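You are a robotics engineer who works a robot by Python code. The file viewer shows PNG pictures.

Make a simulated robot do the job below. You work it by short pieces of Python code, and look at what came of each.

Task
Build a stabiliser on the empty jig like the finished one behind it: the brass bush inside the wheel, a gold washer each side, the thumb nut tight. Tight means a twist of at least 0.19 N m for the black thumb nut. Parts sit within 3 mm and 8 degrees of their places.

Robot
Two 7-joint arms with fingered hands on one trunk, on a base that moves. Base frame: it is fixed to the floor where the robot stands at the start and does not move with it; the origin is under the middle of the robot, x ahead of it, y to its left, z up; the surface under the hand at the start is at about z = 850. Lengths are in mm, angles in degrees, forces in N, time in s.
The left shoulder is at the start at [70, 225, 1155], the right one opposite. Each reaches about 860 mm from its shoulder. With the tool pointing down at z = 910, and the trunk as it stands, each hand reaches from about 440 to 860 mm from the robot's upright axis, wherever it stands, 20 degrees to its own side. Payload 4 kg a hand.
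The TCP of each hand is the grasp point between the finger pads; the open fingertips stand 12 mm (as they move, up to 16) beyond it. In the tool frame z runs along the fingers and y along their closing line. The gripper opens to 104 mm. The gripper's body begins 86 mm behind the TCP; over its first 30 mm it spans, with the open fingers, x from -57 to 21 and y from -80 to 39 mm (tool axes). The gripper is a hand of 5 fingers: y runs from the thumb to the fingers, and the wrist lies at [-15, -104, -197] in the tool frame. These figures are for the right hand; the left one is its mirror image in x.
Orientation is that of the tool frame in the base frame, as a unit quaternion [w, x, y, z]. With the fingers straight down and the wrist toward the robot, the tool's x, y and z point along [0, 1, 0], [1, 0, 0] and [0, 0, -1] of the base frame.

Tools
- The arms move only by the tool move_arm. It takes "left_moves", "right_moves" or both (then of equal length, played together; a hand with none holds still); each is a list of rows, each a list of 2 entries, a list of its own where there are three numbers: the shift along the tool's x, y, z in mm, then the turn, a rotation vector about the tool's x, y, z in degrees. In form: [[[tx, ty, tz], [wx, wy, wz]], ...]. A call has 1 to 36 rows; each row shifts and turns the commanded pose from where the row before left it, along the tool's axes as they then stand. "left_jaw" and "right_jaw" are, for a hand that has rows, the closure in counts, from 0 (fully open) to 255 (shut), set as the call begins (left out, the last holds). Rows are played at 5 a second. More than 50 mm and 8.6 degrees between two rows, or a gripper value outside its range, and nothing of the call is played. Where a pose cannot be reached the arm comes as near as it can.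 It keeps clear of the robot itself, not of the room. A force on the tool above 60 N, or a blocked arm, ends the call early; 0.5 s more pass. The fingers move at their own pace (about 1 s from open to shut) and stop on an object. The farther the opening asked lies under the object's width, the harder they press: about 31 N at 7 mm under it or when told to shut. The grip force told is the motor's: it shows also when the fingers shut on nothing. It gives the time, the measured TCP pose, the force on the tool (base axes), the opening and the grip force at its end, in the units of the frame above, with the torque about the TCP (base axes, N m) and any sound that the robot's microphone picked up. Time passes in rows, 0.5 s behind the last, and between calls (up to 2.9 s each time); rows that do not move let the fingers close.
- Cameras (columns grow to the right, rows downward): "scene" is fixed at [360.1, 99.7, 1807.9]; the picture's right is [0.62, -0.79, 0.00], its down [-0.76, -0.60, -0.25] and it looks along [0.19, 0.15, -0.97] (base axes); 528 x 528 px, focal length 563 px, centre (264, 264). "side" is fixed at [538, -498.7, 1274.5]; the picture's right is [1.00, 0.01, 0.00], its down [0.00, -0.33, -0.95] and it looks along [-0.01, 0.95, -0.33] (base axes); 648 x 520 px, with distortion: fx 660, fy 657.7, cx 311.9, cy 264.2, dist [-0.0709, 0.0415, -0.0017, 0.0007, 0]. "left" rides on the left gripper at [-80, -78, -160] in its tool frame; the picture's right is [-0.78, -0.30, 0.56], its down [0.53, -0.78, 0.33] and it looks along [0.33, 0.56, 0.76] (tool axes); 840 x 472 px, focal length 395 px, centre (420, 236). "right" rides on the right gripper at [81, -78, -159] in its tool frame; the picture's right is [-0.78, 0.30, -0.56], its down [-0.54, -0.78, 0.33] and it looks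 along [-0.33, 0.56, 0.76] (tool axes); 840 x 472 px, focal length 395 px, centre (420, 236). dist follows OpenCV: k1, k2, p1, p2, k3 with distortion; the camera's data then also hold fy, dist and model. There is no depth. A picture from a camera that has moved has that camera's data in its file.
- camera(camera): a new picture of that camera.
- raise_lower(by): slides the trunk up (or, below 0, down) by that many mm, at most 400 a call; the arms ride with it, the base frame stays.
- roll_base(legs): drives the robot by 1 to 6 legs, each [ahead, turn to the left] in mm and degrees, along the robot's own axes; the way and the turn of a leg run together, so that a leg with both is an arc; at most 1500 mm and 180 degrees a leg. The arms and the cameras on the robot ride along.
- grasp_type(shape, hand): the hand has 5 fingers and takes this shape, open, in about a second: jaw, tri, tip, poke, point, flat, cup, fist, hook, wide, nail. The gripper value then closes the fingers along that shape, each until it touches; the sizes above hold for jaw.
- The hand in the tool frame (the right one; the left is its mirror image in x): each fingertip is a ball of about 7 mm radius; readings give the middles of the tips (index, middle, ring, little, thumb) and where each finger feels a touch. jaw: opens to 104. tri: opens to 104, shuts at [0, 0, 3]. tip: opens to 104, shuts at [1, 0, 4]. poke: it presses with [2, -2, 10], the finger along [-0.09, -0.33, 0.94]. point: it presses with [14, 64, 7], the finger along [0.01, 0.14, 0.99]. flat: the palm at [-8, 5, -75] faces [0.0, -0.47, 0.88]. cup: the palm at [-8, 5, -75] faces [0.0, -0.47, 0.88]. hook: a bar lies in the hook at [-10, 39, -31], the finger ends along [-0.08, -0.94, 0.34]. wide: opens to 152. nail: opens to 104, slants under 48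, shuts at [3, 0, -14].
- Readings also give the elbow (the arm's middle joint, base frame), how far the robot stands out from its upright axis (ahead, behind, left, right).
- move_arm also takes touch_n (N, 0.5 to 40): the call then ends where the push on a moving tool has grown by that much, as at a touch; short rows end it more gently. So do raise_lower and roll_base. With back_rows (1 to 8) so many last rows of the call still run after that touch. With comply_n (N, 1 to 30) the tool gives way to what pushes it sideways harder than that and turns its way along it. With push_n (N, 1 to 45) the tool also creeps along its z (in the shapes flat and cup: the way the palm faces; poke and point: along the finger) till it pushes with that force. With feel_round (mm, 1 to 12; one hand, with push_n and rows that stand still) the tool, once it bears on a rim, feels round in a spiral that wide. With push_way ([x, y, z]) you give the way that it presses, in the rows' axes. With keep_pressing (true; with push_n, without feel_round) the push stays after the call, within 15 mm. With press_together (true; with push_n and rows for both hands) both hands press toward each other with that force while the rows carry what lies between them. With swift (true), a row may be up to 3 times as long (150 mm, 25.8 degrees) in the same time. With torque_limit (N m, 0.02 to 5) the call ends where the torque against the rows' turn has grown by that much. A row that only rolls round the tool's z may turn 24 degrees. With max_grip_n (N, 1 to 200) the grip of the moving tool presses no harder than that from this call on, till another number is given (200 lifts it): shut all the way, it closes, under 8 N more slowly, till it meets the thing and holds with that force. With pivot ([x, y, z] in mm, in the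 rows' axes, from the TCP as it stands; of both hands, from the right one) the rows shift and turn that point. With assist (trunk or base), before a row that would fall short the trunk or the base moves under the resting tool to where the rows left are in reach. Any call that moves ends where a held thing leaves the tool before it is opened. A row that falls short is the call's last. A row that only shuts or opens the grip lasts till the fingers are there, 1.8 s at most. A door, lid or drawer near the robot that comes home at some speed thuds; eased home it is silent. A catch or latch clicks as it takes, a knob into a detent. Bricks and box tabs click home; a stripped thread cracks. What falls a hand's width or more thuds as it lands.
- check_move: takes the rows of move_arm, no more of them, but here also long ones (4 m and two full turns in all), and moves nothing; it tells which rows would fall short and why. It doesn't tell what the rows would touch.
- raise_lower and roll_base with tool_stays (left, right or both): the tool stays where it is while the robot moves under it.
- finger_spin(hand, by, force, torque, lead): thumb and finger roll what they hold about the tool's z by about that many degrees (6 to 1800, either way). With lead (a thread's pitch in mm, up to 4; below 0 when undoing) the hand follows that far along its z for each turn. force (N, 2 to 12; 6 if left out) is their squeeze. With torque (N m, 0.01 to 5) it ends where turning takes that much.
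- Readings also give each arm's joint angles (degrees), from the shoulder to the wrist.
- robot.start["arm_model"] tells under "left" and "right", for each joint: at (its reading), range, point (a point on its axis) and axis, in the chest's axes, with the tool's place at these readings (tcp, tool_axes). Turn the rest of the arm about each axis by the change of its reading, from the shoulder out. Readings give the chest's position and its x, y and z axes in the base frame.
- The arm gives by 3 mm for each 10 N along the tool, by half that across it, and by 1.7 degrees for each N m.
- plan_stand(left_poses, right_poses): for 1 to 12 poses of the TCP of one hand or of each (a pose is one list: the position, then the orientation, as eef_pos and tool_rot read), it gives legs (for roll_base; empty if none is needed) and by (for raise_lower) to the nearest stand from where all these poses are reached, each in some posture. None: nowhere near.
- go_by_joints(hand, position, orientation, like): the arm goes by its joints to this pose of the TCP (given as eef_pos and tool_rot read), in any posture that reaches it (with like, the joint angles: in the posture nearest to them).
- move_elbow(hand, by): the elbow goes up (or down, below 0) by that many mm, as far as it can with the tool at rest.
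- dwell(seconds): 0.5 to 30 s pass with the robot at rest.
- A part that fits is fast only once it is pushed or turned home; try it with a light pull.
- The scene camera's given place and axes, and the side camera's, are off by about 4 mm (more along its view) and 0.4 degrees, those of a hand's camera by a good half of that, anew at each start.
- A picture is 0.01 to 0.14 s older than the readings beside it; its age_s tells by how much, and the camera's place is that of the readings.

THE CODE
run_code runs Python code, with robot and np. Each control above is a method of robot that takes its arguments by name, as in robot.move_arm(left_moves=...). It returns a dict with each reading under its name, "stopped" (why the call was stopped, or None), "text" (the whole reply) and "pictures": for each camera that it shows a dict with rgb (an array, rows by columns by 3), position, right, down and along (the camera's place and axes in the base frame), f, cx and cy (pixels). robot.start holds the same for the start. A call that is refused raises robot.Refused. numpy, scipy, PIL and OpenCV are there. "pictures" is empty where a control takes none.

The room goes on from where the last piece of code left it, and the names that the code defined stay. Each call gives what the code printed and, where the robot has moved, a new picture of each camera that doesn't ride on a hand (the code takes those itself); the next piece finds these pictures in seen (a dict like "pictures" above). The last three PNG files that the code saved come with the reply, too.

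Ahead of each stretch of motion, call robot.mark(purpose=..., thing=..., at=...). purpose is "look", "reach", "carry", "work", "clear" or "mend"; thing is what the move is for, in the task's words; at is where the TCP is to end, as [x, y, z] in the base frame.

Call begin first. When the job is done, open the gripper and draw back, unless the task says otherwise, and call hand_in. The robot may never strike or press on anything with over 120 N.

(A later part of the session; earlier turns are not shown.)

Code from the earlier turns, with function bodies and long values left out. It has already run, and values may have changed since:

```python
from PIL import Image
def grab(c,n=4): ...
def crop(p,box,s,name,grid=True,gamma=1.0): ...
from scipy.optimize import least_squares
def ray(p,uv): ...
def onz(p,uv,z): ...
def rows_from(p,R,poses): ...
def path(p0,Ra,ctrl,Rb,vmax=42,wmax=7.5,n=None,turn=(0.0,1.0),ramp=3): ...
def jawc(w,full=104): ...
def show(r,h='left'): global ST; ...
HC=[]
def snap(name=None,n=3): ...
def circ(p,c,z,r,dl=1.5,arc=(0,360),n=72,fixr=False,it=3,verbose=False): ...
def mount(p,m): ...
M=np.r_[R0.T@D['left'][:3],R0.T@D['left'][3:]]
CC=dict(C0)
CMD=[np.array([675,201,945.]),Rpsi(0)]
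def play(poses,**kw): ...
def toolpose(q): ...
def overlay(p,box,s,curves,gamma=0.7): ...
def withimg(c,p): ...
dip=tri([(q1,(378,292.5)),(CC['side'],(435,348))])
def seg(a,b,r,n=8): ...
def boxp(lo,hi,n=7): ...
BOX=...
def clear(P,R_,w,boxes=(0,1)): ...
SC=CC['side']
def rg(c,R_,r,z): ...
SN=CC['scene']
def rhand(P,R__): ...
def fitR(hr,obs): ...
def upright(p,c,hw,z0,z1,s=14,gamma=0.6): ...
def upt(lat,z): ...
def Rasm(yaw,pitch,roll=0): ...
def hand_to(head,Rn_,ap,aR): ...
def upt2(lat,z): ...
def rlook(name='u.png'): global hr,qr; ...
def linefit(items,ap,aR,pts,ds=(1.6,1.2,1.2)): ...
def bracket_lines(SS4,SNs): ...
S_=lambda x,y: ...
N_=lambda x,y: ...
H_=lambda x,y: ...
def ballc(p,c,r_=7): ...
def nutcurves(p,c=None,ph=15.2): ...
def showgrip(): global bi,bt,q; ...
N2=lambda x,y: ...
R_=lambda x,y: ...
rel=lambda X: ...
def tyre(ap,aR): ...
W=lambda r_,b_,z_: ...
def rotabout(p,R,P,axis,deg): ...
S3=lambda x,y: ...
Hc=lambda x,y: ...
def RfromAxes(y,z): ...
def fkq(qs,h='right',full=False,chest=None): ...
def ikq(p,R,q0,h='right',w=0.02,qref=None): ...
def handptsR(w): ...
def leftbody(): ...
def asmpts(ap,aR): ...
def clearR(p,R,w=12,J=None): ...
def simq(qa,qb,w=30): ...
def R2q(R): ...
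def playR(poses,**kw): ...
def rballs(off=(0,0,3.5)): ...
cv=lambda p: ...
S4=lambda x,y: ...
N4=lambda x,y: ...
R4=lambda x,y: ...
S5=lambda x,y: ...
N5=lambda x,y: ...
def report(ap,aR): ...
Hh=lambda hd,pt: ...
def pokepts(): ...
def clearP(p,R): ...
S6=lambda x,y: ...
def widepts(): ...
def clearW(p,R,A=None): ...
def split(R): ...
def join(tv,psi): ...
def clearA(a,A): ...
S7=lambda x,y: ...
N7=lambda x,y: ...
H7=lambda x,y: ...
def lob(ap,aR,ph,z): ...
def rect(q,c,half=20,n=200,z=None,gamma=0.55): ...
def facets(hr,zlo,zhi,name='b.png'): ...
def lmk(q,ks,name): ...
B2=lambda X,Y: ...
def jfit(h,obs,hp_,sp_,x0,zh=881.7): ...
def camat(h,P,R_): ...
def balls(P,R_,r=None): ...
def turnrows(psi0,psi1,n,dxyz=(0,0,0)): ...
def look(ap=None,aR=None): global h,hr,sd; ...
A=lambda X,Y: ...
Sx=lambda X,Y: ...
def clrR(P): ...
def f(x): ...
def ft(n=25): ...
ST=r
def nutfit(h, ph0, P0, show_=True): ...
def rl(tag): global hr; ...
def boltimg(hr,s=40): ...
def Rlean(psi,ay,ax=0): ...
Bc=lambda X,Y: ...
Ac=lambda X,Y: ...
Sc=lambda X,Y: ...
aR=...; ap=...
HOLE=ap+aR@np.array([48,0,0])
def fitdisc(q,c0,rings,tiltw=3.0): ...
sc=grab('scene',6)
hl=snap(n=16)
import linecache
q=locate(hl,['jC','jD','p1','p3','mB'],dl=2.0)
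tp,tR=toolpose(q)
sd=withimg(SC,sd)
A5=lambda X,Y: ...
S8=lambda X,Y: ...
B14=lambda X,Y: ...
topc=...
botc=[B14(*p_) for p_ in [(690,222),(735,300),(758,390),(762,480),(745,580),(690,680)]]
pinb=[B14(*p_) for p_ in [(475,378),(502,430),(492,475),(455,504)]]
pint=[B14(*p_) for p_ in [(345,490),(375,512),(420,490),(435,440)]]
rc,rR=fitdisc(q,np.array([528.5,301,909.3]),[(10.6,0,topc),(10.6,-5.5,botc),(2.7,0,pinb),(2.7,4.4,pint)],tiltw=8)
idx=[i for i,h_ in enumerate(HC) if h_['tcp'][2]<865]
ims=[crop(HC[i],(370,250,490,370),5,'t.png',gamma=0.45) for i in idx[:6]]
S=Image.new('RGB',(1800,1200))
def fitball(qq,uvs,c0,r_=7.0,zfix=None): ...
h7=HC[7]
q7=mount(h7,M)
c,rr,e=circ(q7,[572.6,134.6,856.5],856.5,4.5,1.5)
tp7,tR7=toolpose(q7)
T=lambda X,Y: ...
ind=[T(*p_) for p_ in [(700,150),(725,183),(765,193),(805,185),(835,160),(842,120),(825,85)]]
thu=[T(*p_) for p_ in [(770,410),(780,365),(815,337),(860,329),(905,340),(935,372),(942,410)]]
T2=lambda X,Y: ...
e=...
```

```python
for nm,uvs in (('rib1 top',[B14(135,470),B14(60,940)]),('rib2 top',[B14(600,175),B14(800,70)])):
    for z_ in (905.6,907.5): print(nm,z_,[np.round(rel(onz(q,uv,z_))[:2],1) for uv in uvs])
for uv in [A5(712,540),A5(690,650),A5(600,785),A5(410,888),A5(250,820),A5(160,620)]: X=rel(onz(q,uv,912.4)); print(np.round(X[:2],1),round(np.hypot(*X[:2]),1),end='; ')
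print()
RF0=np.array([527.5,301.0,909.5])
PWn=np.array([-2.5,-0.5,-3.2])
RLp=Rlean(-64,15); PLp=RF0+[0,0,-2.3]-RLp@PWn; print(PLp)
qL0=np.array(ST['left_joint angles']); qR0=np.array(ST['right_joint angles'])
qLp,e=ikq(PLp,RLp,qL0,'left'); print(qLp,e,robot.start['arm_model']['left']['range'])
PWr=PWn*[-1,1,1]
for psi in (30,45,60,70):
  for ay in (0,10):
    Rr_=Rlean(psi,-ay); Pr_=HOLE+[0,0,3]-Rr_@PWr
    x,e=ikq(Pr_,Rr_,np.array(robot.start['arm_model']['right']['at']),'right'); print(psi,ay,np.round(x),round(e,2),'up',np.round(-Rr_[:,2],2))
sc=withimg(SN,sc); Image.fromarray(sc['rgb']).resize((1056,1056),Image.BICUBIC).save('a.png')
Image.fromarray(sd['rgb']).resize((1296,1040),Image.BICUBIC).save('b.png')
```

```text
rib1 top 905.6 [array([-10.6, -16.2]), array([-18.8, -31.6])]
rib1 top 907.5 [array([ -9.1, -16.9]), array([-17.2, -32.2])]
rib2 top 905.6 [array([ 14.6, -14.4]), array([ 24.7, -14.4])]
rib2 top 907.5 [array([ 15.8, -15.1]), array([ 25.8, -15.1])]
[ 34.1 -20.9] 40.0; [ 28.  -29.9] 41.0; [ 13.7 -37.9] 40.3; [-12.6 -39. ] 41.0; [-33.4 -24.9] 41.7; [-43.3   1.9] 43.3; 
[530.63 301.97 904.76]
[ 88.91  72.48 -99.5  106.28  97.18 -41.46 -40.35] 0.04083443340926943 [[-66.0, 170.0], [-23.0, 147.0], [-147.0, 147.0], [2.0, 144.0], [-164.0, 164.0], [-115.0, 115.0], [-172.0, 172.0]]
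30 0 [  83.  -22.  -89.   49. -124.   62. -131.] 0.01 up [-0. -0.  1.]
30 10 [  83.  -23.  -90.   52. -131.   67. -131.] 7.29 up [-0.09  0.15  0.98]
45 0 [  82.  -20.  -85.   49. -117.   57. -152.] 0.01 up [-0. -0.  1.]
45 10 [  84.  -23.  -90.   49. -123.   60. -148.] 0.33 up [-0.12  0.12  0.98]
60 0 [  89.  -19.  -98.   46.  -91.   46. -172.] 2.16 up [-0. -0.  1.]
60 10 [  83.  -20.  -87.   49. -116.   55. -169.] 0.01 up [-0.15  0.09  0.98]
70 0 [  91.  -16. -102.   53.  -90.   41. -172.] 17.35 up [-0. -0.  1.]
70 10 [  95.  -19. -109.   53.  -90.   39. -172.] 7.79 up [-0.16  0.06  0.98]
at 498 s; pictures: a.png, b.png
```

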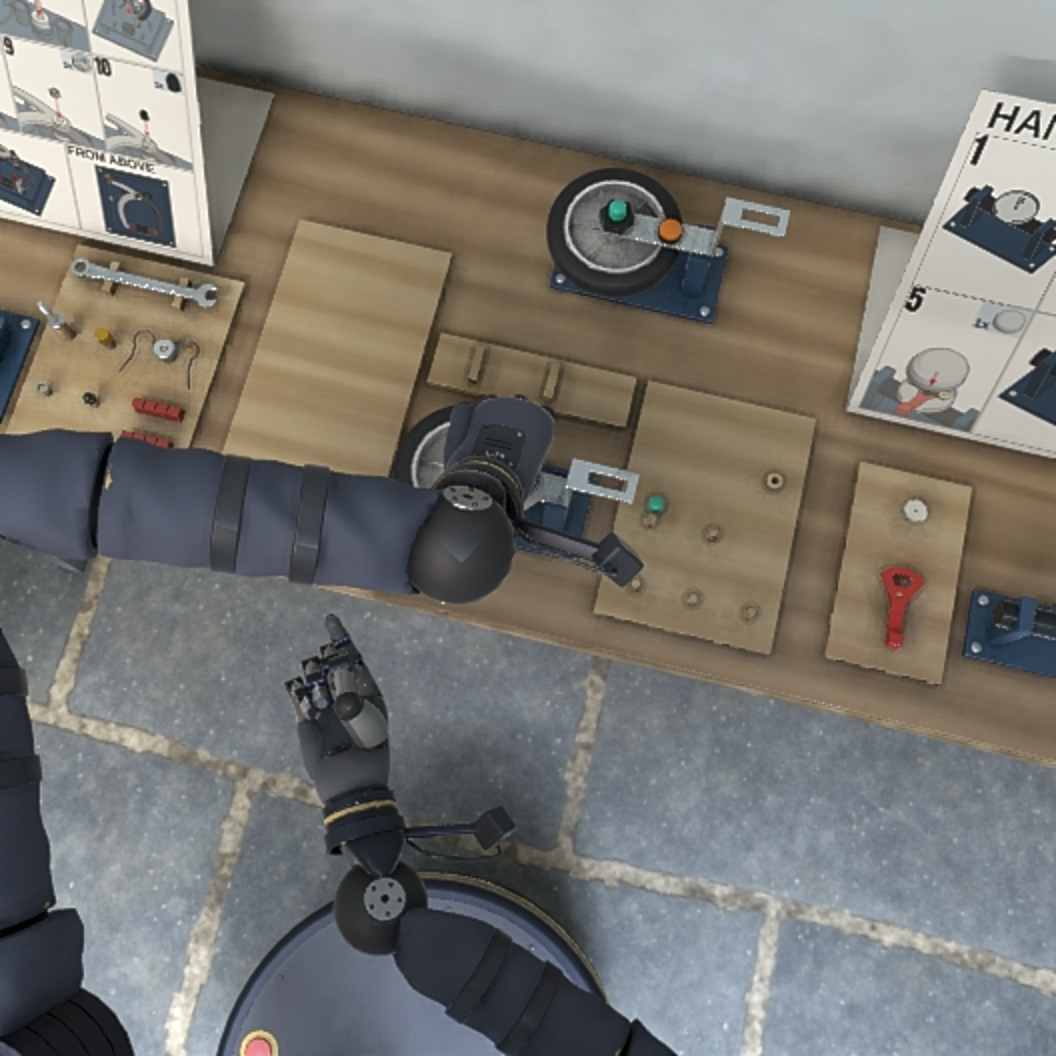

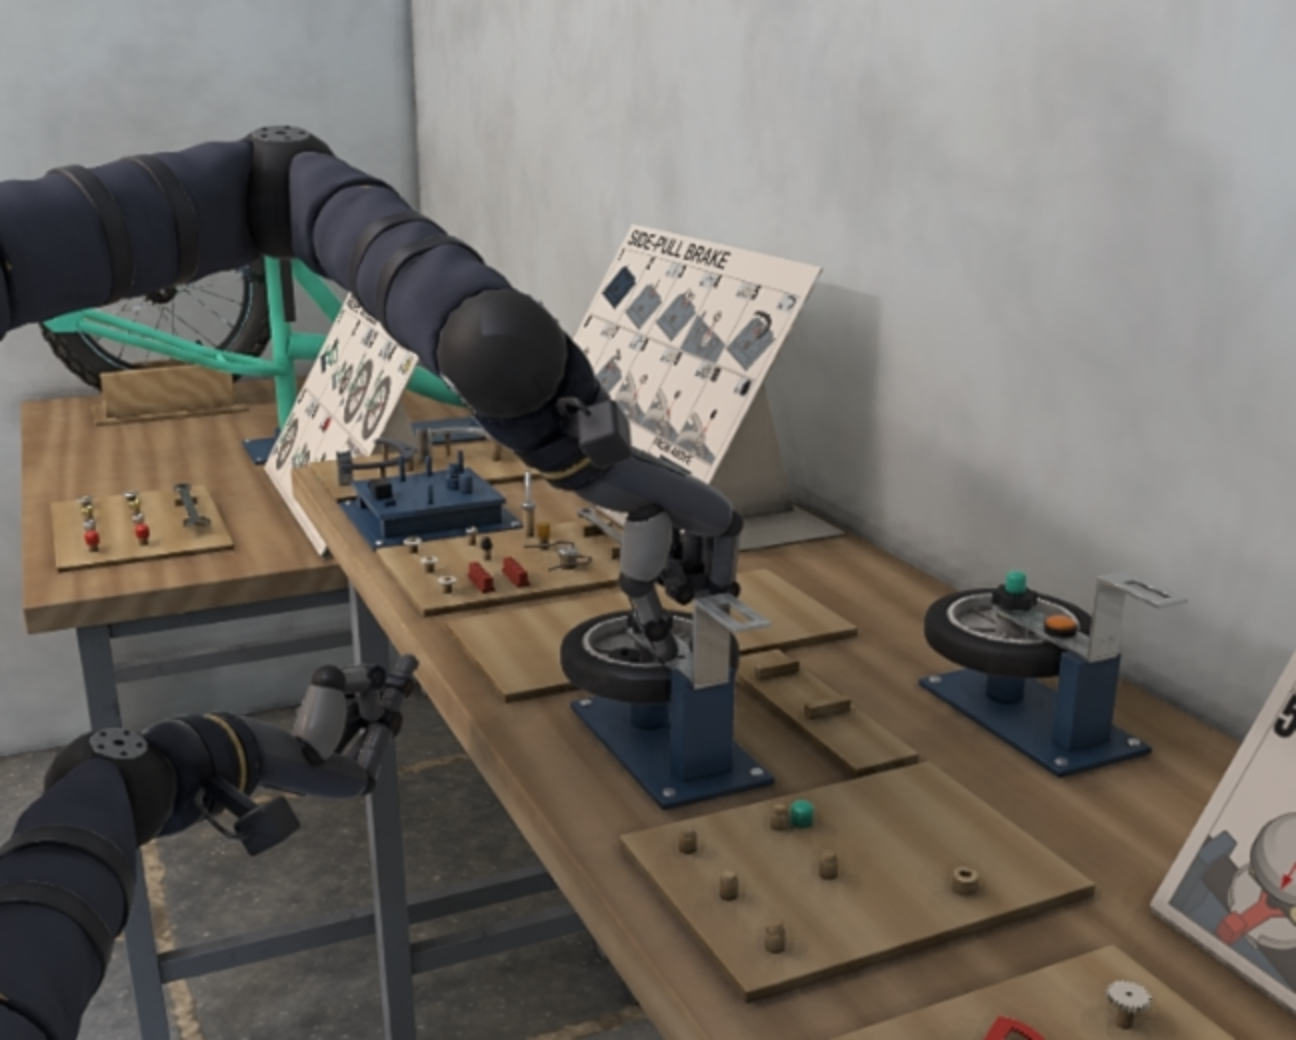

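```python
CMD[0]=tp.copy(); CMD[1]=tR.copy()
RLp=Rlean(-63,15); PLp=RF0+[0,0,-2.3]-RLp@PWn
Pa=PLp-RLp[:,2]*55
P0=CMD[0].copy()
ps=path(P0,CMD[1],[P0+[0,0,28],P0+[-14,6,48],Pa+[6,-2,14],Pa],RLp,vmax=16,turn=(0.12,1.0))
cl=[clear(p_,R_n,30,(0,1,3,4)) for p_,R_n in ps]; print(len(ps),cl,Pa,clear(Pa,RLp,104,(0,1,3,4)))
print(robot.check_move(left_moves=rows_from(CMD[0],CMD[1],ps+[(PLp,RLp)]))['text'].split('\n')[0])
print(dip, toolpose(CC['h1'])[1].T@(dip-toolpose(CC['h1'])[0]))
```

```text
17 [11.7, 12.3, 14.5, 18.6, 22.1, 24.5, 22.4, 22.3, 23.9, 25.1, 24.8, 24.7, 24.1, 23.0, 21.9, 21.2, 20.9] [517.93 295.56 957.88] 16.1
every row is in reach
[675.77 208.11 925.71] [  2.68   2.29 -27.77]
at 501 s; pictures: scene, side
```

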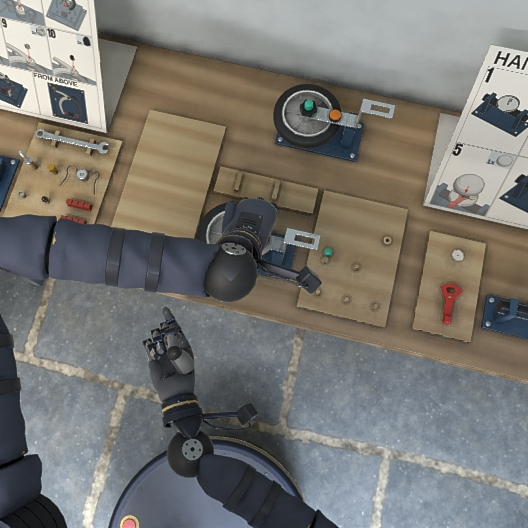

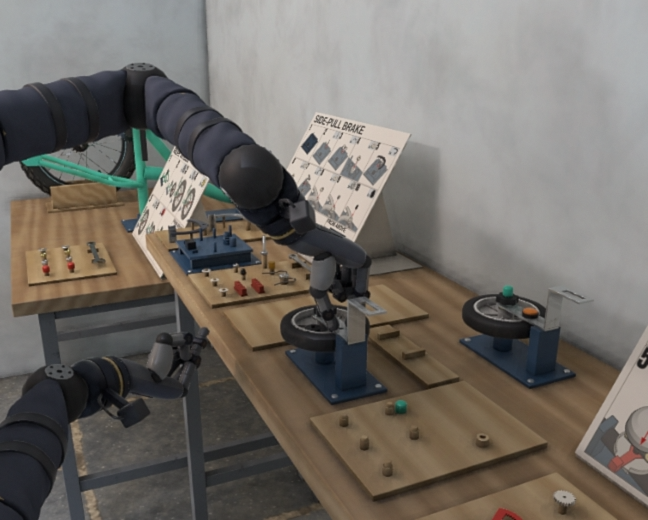

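```python
hr=grab('right',16)
im=upright(hr,W(20,0,0),50,912,1012,s=10,gamma=0.5)[0]; im.save('a.png')
print(hr['position'],rel(hr['position']))
def curl(): 
    return [((10,28,-72),(10,27,-28),(10,2,-28),(7.4,-1.5,-52)),((27,30,-75),(27,24,-33),(26,0,-35),(25.3,-4.6,-59)),((44,26,-78),(43,17,-42),(40,-3,-42),(37,-5.9,-64))]
cur=[(np.array([tp+tR@np.array(v) for v in f_]),c_) for f_,c_ in zip(curl(),('red','lime','cyan'))]
sd=withimg(SC,grab('side',16))
overlay(sd,(305,260,385,335),13,cur,gamma=0.5).save('b.png')
overlay(q,(280,150,460,340),5,cur,gamma=0.5).save('c.png')
```

```text
[339.1 134.4 888.4] [  80.98 -263.28  888.4 ]
at 507 s; pictures: a.png, b.png, c.png
```

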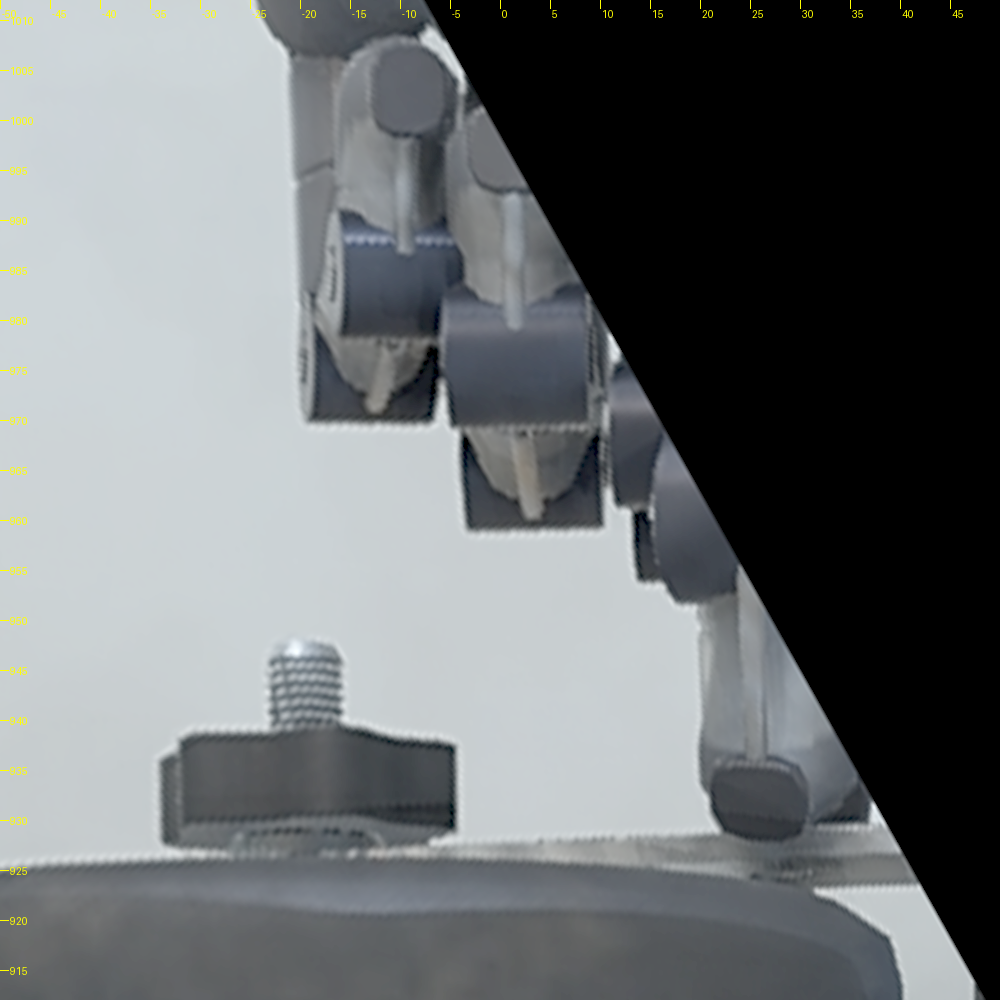

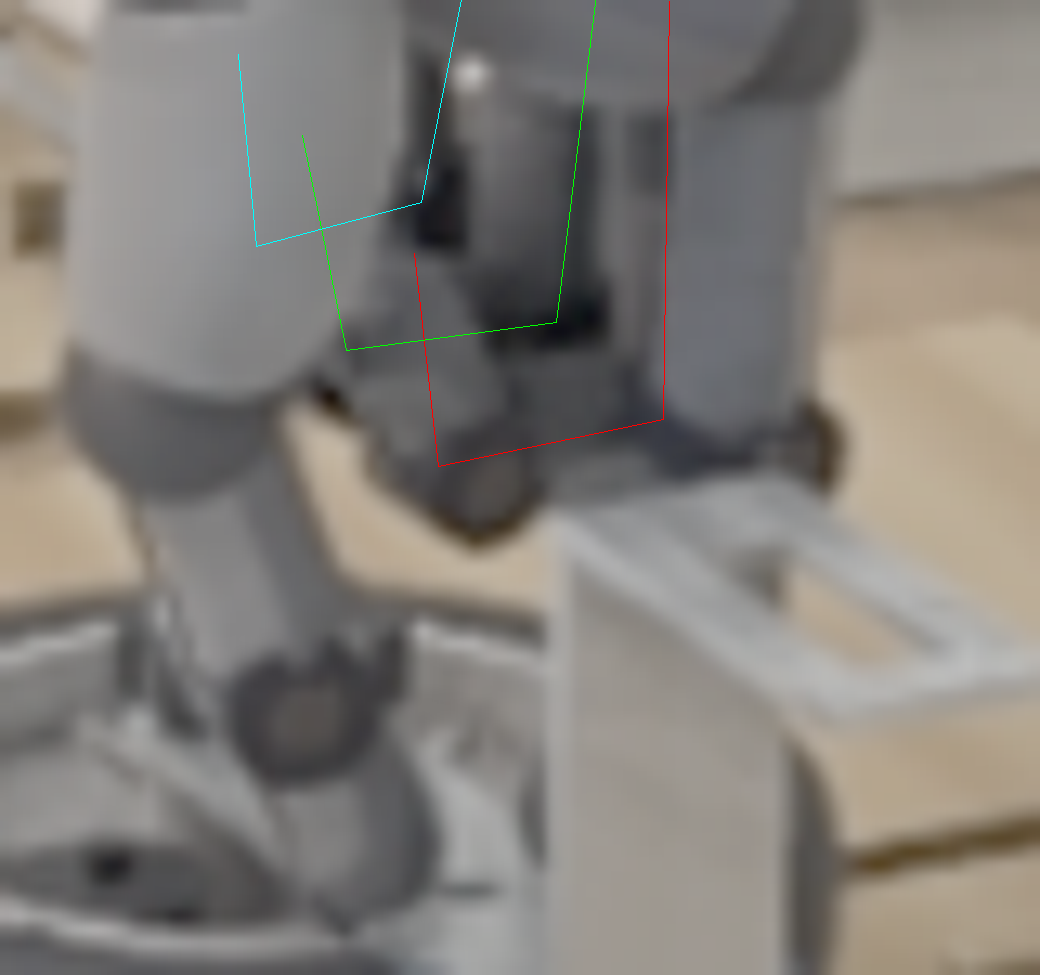

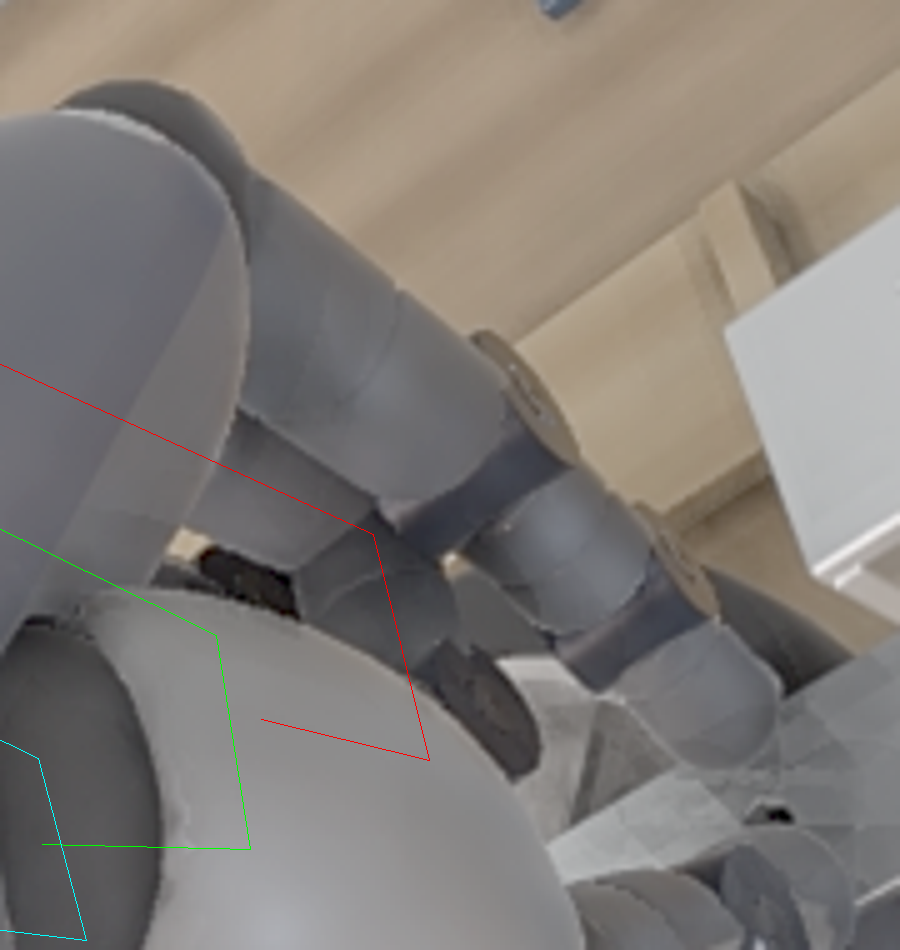

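```python
def nailpts(w,side='left'):
    a=w/2+4.6; L=[]
    L+=seg((-2.5,a,-11),(-3,a+14,-24),7.3)+seg((-3,a+14,-24),(-4,a+23,-45),8.5)+seg((-4,a+23,-45),(-8,28,-80),9.5)
    L+=seg((-2,-a,-11),(-1,-a-15,-28),8)+seg((-1,-a-15,-28),(0,-a-30,-55),10)+seg((0,-a-30,-55),(0,-55,-85),14)
    for m_,pi_,di_,t_ in [((10,28,-72),(10,27,-28),(10,3,-28),(7.4,-1.5,-52)),((27,30,-75),(27,24,-33),(27,1,-36.5),(25.3,-4.6,-59)),((44,26,-78),(43,17,-42),(39,-2,-44.5),(37,-5.9,-64))]:
        for dx in (-2.5,2.5):
            o=np.array([dx,0,0]); L+=seg(tuple(m_+o),tuple(pi_+o),6.8)+seg(tuple(pi_+o),tuple(di_+o),6.8)+seg(tuple(di_+o),tuple(t_+o),6.3)
    L+=boxp((0,-15,-100),(58,41,-75))+boxp((-24,-80,-116),(57,39,-86))+seg((15,-50,-125),(15,-104,-197),42)+[(np.array([-86,-88,-174.]),30)]
    X=np.array([a_ for a_,_ in L],float); rr=np.array([b_ for _,b_ in L],float)
    return (X*[-1,1,1] if side=='right' else X),rr
def clearN(P,R_,w,side='left'):
    X,rr=nailpts(w,side); Y=(P+X@R_.T-ap)@aR; rho=np.hypot(Y[:,0],Y[:,1]); z=Y[:,2]
    cyl=lambda r0,r1,z0,z1: (np.hypot(np.maximum(np.maximum(r0-rho,rho-r1),0),np.maximum(np.maximum(z0-z,z-z1),0))-rr).min()
    box=lambda i: (np.linalg.norm(np.maximum(np.maximum(np.array(BOX[i][0])-Y,Y-np.array(BOX[i][1])),0),axis=1)-rr).min()
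    return {k:round(float(v),1) for k,v in dict(nut=cyl(0,15.3,3.4,11.4),bolt=cyl(0,4,0,22.3),hub=cyl(0,12.5,-20,-4),tyre=cyl(41,62,-30,-7.4),foot=box(2),upr=box(1),tab=box(0)).items()}
for psi in (-72,-64,-56):
    for ay in (22,28,34):
        R_=Rlean(psi,ay); P=RF0+[0,0,-2.3]-R_@PWn
        print(psi,ay,clearN(P,R_,28))
for psi in (40,45,50,55,60):
  for ay in (0,8,14):
    Rr_=Rlean(psi,-ay); Pr_=HOLE+[0,0,3]-Rr_@PWr
    print(psi,ay,clearN(Pr_,Rr_,26,'right'))
```

```text
-72 22 {'nut': 1.3, 'bolt': 5.2, 'hub': 4.6, 'tyre': -4.8, 'foot': 3.8, 'upr': 37.3, 'tab': 37.3}
-72 28 {'nut': 3.5, 'bolt': 7.8, 'hub': 5.3, 'tyre': -5.4, 'foot': 4.6, 'upr': 39.3, 'tab': 39.3}
-72 34 {'nut': 5.9, 'bolt': 10.9, 'hub': 6.0, 'tyre': -5.9, 'foot': 5.4, 'upr': 42.4, 'tab': 42.4}
-64 22 {'nut': 0.6, 'bolt': 3.5, 'hub': 6.8, 'tyre': -4.1, 'foot': 6.2, 'upr': 34.6, 'tab': 37.8}
-64 28 {'nut': 3.1, 'bolt': 6.6, 'hub': 7.5, 'tyre': -4.8, 'foot': 7.0, 'upr': 37.0, 'tab': 38.9}
-64 34 {'nut': 5.6, 'bolt': 10.3, 'hub': 8.2, 'tyre': -5.5, 'foot': 7.8, 'upr': 39.4, 'tab': 41.0}
-56 22 {'nut': -0.0, 'bolt': 2.2, 'hub': 9.0, 'tyre': -2.9, 'foot': 3.6, 'upr': 29.8, 'tab': 37.3}
-56 28 {'nut': 2.6, 'bolt': 5.8, 'hub': 9.7, 'tyre': -3.7, 'foot': 4.4, 'upr': 31.4, 'tab': 37.8}
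-56 34 {'nut': 5.2, 'bolt': 9.7, 'hub': 10.3, 'tyre': -4.5, 'foot': 5.2, 'upr': 33.1, 'tab': 39.0}
40 0 {'nut': 23.9, 'bolt': 35.2, 'hub': 29.8, 'tyre': 10.1, 'foot': 3.7, 'upr': -6.2, 'tab': -6.3}
40 8 {'nut': 22.8, 'bolt': 34.1, 'hub': 28.8, 'tyre': 10.1, 'foot': 3.8, 'upr': -5.2, 'tab': -4.1}
40 14 {'nut': 21.8, 'bolt': 32.4, 'hub': 28.0, 'tyre': 10.0, 'foot': 3.8, 'upr': -0.3, 'tab': -0.3}
45 0 {'nut': 22.3, 'bolt': 33.6, 'hub': 28.4, 'tyre': 10.1, 'foot': 3.4, 'upr': -6.2, 'tab': -6.2}
45 8 {'nut': 21.0, 'bolt': 31.7, 'hub': 27.4, 'tyre': 10.1, 'foot': 3.6, 'upr': -4.2, 'tab': -3.3}
45 14 {'nut': 19.8, 'bolt': 29.5, 'hub': 26.6, 'tyre': 10.0, 'foot': 3.6, 'upr': 0.5, 'tab': 0.5}
50 0 {'nut': 20.6, 'bolt': 31.7, 'hub': 27.0, 'tyre': 10.1, 'foot': 3.2, 'upr': -3.2, 'tab': -3.2}
50 8 {'nut': 19.1, 'bolt': 28.9, 'hub': 26.0, 'tyre': 10.1, 'foot': 3.4, 'upr': -1.7, 'tab': -1.5}
50 14 {'nut': 17.8, 'bolt': 26.6, 'hub': 25.2, 'tyre': 10.0, 'foot': 3.4, 'upr': 1.6, 'tab': 1.6}
55 0 {'nut': 18.8, 'bolt': 29.0, 'hub': 25.6, 'tyre': 10.1, 'foot': 3.0, 'upr': -0.5, 'tab': -0.5}
55 8 {'nut': 17.1, 'bolt': 26.1, 'hub': 24.6, 'tyre': 10.1, 'foot': 3.2, 'upr': 1.1, 'tab': 1.1}
55 14 {'nut': 15.7, 'bolt': 23.7, 'hub': 23.8, 'tyre': 10.0, 'foot': 3.2, 'upr': 3.5, 'tab': 3.5}
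60 0 {'nut': 16.9, 'bolt': 26.2, 'hub': 24.2, 'tyre': 10.0, 'foot': 2.8, 'upr': 2.6, 'tab': 2.6}
60 8 {'nut': 15.1, 'bolt': 23.2, 'hub': 23.2, 'tyre': 10.0, 'foot': 2.9, 'upr': 3.9, 'tab': 3.9}
60 14 {'nut': 13.4, 'bolt': 20.7, 'hub': 22.5, 'tyre': 10.0, 'foot': 3.0, 'upr': 5.9, 'tab': 5.9}
at 507 s; pictures: none, as the robot has not moved
```

```python
for psi in (112,118,124):
    for ay in (-6,0,6):
        R_=Rlean(psi,ay); P=RF0+[0,0,-2.2]-R_@PWn
        print(psi,ay,clearN(P,R_,26))
RLp=Rlean(119,0); PLp=RF0+[0,0,-2.2]-RLp@PWn
for psi in (65,70,75,80,85):
    Rr_=Rlean(psi,0); Pr_=HOLE+[0,0,3]-Rr_@PWr
    print(psi,clearN(Pr_,Rr_,26,'right'))
Rm_=Rlean(75,0); Pa=np.array([533,302,985.])
P0=CMD[0].copy()
ps=path(P0,CMD[1],[P0+[0,0,28],P0+[-12,12,50],Pa],Rm_,vmax=16,turn=(0.1,1.0))
ps2=path(Pa,Rm_,[PLp+[0,0,55],PLp+[0,0,14]],RLp,vmax=16,turn=(0,0.8))
print([clear(p_,R_n,30,(0,1,3,4)) for p_,R_n in ps],clear(Pa,Rm_,104,(0,1,3,4)),[min(clearN(p_,R_n,60).values()) for p_,R_n in ps2])
print(robot.check_move(left_moves=rows_from(CMD[0],CMD[1],ps+ps2+[(PLp,RLp)]))['text'])
print(ikq(PLp,RLp,qL0,'left'))
```

```text
112 -6 {'nut': 5.0, 'bolt': 14.0, 'hub': 4.9, 'tyre': -2.6, 'foot': 3.8, 'upr': 14.4, 'tab': 14.4}
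112 0 {'nut': 4.0, 'bolt': 13.3, 'hub': 4.1, 'tyre': -2.0, 'foot': 2.8, 'upr': 12.6, 'tab': 12.6}
112 6 {'nut': 3.1, 'bolt': 12.6, 'hub': 3.4, 'tyre': -1.5, 'foot': 1.6, 'upr': 9.9, 'tab': 9.9}
118 -6 {'nut': 6.6, 'bolt': 15.7, 'hub': 6.6, 'tyre': -1.7, 'foot': 3.2, 'upr': 14.3, 'tab': 14.3}
118 0 {'nut': 5.8, 'bolt': 15.0, 'hub': 5.9, 'tyre': -1.1, 'foot': 2.1, 'upr': 12.6, 'tab': 12.6}
118 6 {'nut': 4.9, 'bolt': 14.3, 'hub': 5.1, 'tyre': -0.5, 'foot': 0.7, 'upr': 10.1, 'tab': 10.1}
124 -6 {'nut': 8.1, 'bolt': 17.3, 'hub': 8.2, 'tyre': -0.7, 'foot': 1.2, 'upr': 13.0, 'tab': 13.0}
124 0 {'nut': 7.4, 'bolt': 16.6, 'hub': 7.5, 'tyre': 0.1, 'foot': -0.2, 'upr': 12.0, 'tab': 12.0}
124 6 {'nut': 6.7, 'bolt': 15.9, 'hub': 6.8, 'tyre': 0.7, 'foot': -1.7, 'upr': 11.6, 'tab': 11.6}
65 {'nut': 14.9, 'bolt': 23.4, 'hub': 22.9, 'tyre': 10.0, 'foot': 2.7, 'upr': 5.9, 'tab': 5.9}
70 {'nut': 12.9, 'bolt': 20.6, 'hub': 21.6, 'tyre': 10.0, 'foot': 2.6, 'upr': 5.5, 'tab': 5.5}
75 {'nut': 10.9, 'bolt': 17.9, 'hub': 20.5, 'tyre': 10.0, 'foot': 2.6, 'upr': 2.1, 'tab': 2.1}
80 {'nut': 9.1, 'bolt': 15.1, 'hub': 19.4, 'tyre': 10.1, 'foot': 2.6, 'upr': -1.4, 'tab': -1.4}
85 {'nut': 7.3, 'bolt': 12.5, 'hub': 18.5, 'tyre': 10.1, 'foot': 2.6, 'upr': -4.9, 'tab': -5.0}
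[11.8, 13.2, 16.3, 22.5, 27.2, 23.7, 21.8, 21.9, 23.4, 24.0, 24.2] 39.9 [46.0, 42.1, 36.2, 30.3, 25.8, 21.2, 12.0, 3.9, 1.7, 1.7, 1.7]
every row is in reach
left fingertips at the last pose, as now bent (base frame): [[522.0, 310.0, 900.0], [520.0, 292.0, 951.0], [508.0, 281.0, 959.0], [497.0, 275.0, 966.0], [533.0, 290.0, 901.0]]
(array([  96.88,   36.5 , -110.92,   85.69,   88.26, -109.72,  165.88]), np.float64(0.011354763166554241))
at 510 s; pictures: scene, side
```

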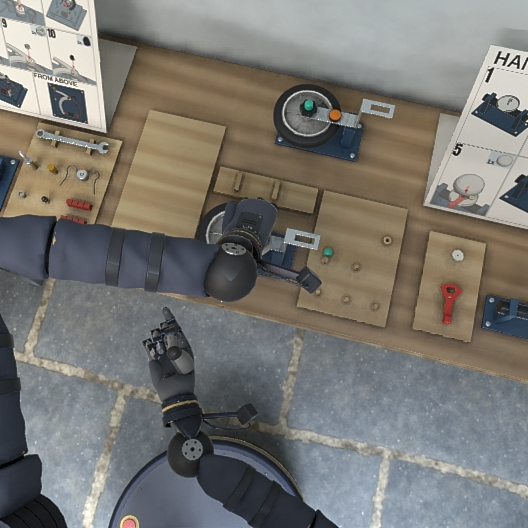

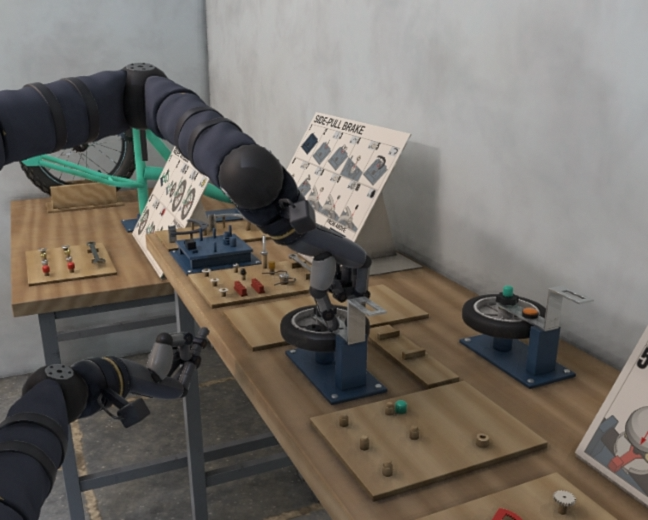

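```python
RLp=Rlean(120,-1.0); PLp=RF0+[0,0,-2.2]-RLp@PWn
robot.mark(purpose='mend',thing='orange reflector',at=[float(v) for v in PLp])
ps=path(P0,CMD[1],[P0+[0,0,26],P0+[-12,10,46],np.array([534,298,978.])],Rlean(82,0),vmax=16,turn=(0.1,1.0))
print([clear(p_,R_n,30,(0,1,3,4)) for p_,R_n in ps],clear(ps[-1][0],ps[-1][1],104,(0,1,3,4)))
r=play(ps,left_jaw=jawc(30))
r=show(robot.grasp_type(shape='nail',hand='left'))
ps2=path(CMD[0],CMD[1],[PLp+[-2,-3,58],PLp+[-2.5,-2.5,40],PLp+[-1.5,-1.5,22]],RLp,vmax=10,turn=(0,0.8))
print(len(ps2),[min(clearN(p_,R_n,w_).values()) for (p_,R_n),w_ in zip(ps2,[104,100,85,70,55,45,35]+[30]*20)])
```

```text
[11.7, 12.7, 14.5, 18.5, 23.9, 23.6, 19.9, 17.4, 16.8, 17.2, 17.1, 17.1] 33.6
t 513.1 stop None | pos [534.3 298.1 978.2] rpy [-0.24  0.1  81.98] F [-0.6, -0.3, -0.3] T [0.02, 0.04, 0.01] w 29.9 gf 0.0
    left_fingertips: [[0.3, 21.7, 3.9], [9.1, -4.6, -47.0], [24.7, -7.6, -55.1], [36.1, -7.9, -62.2], [-0.1, -23.4, 2.6]]
    left joints allow a turn about the tool's z of: [280.0, -50.0]
   cmd [534. 298. 978.] fk [534.01 296.89 977.81]
t 514.0 stop None | pos [534.3 298.4 977.9] rpy [-0.12  0.11 81.85] F [0.7, -0.1, 0.3] T [0.0, -0.02, -0.02] w 91.7 gf 0.0
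    left_fingertips: [[-0.2, 56.9, 2.2], [9.1, -4.6, -47.0], [24.7, -7.6, -55.1], [36.1, -7.9, -62.2], [1.0, -59.4, 1.9]]
10 [34.3, 32.5, 31.0, 26.5, 25.2, 21.1, 15.4, 10.2, 7.9, 7.2]
at 514 s; pictures: scene, side
```

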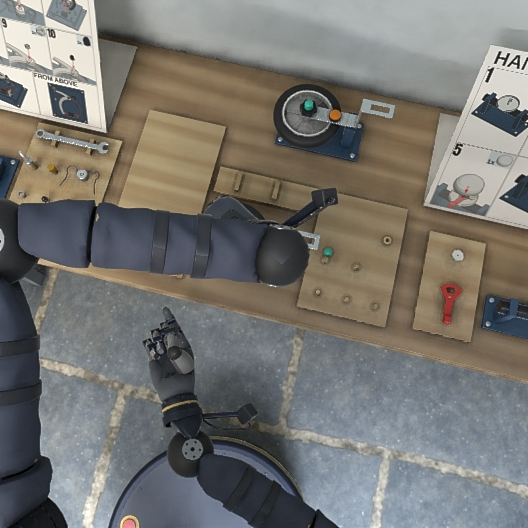

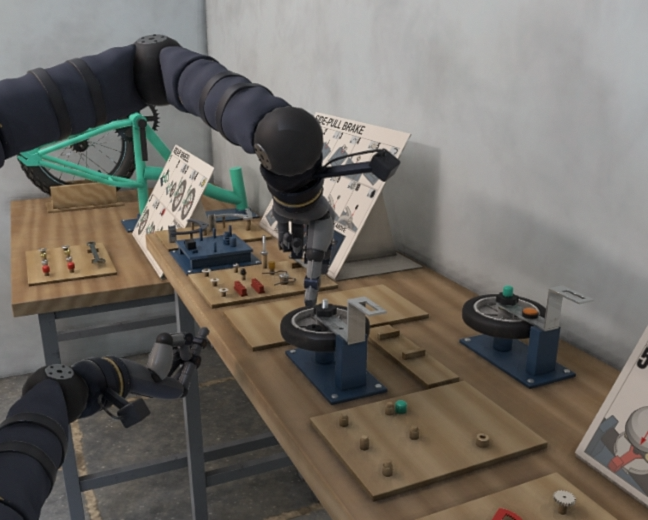

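```python
h0=snap(n=6); Image.fromarray(h0['rgb']).resize((1680,944),Image.BICUBIC).save('c.png')
r=play(ps2+[ps2[-1]],left_jaw=jawc(28))
h=snap(n=8); sd=withimg(SC,grab('side',16)); hr=grab('right',16)
Image.fromarray((255*(h['rgb']/255.)**0.7).astype(np.uint8)).resize((1680,944),Image.BICUBIC).save('a.png')
upright(hr,W(8,-22.7,0),50,905,1005,s=10,gamma=0.5)[0].save('b.png')
print(r['left_joint angles'])
```

```text
t 519.6 stop None | pos [525.4 298.4 924.8] rpy [ -1.    -0.21 120.02] F [-1.1, -0.5, -0.5] T [0.04, 0.01, 0.0] w 27.9 gf 0.1
    left_fingertips: [[-2.3, 21.5, -13.9], [9.1, -4.6, -47.0], [24.7, -7.6, -55.1], [36.1, -7.9, -62.2], [-2.0, -22.5, -15.2]]
    left joints allow a turn about the tool's z of: [150.0, -20.0]
   cmd [523.63 298.71 926.06] fk [523.77 297.06 925.43]
[105.8, 34.0, -121.0, 86.7, 95.9, -105.4, 167.2]
at 520 s; pictures: scene, side, c.png, a.png, b.png
```

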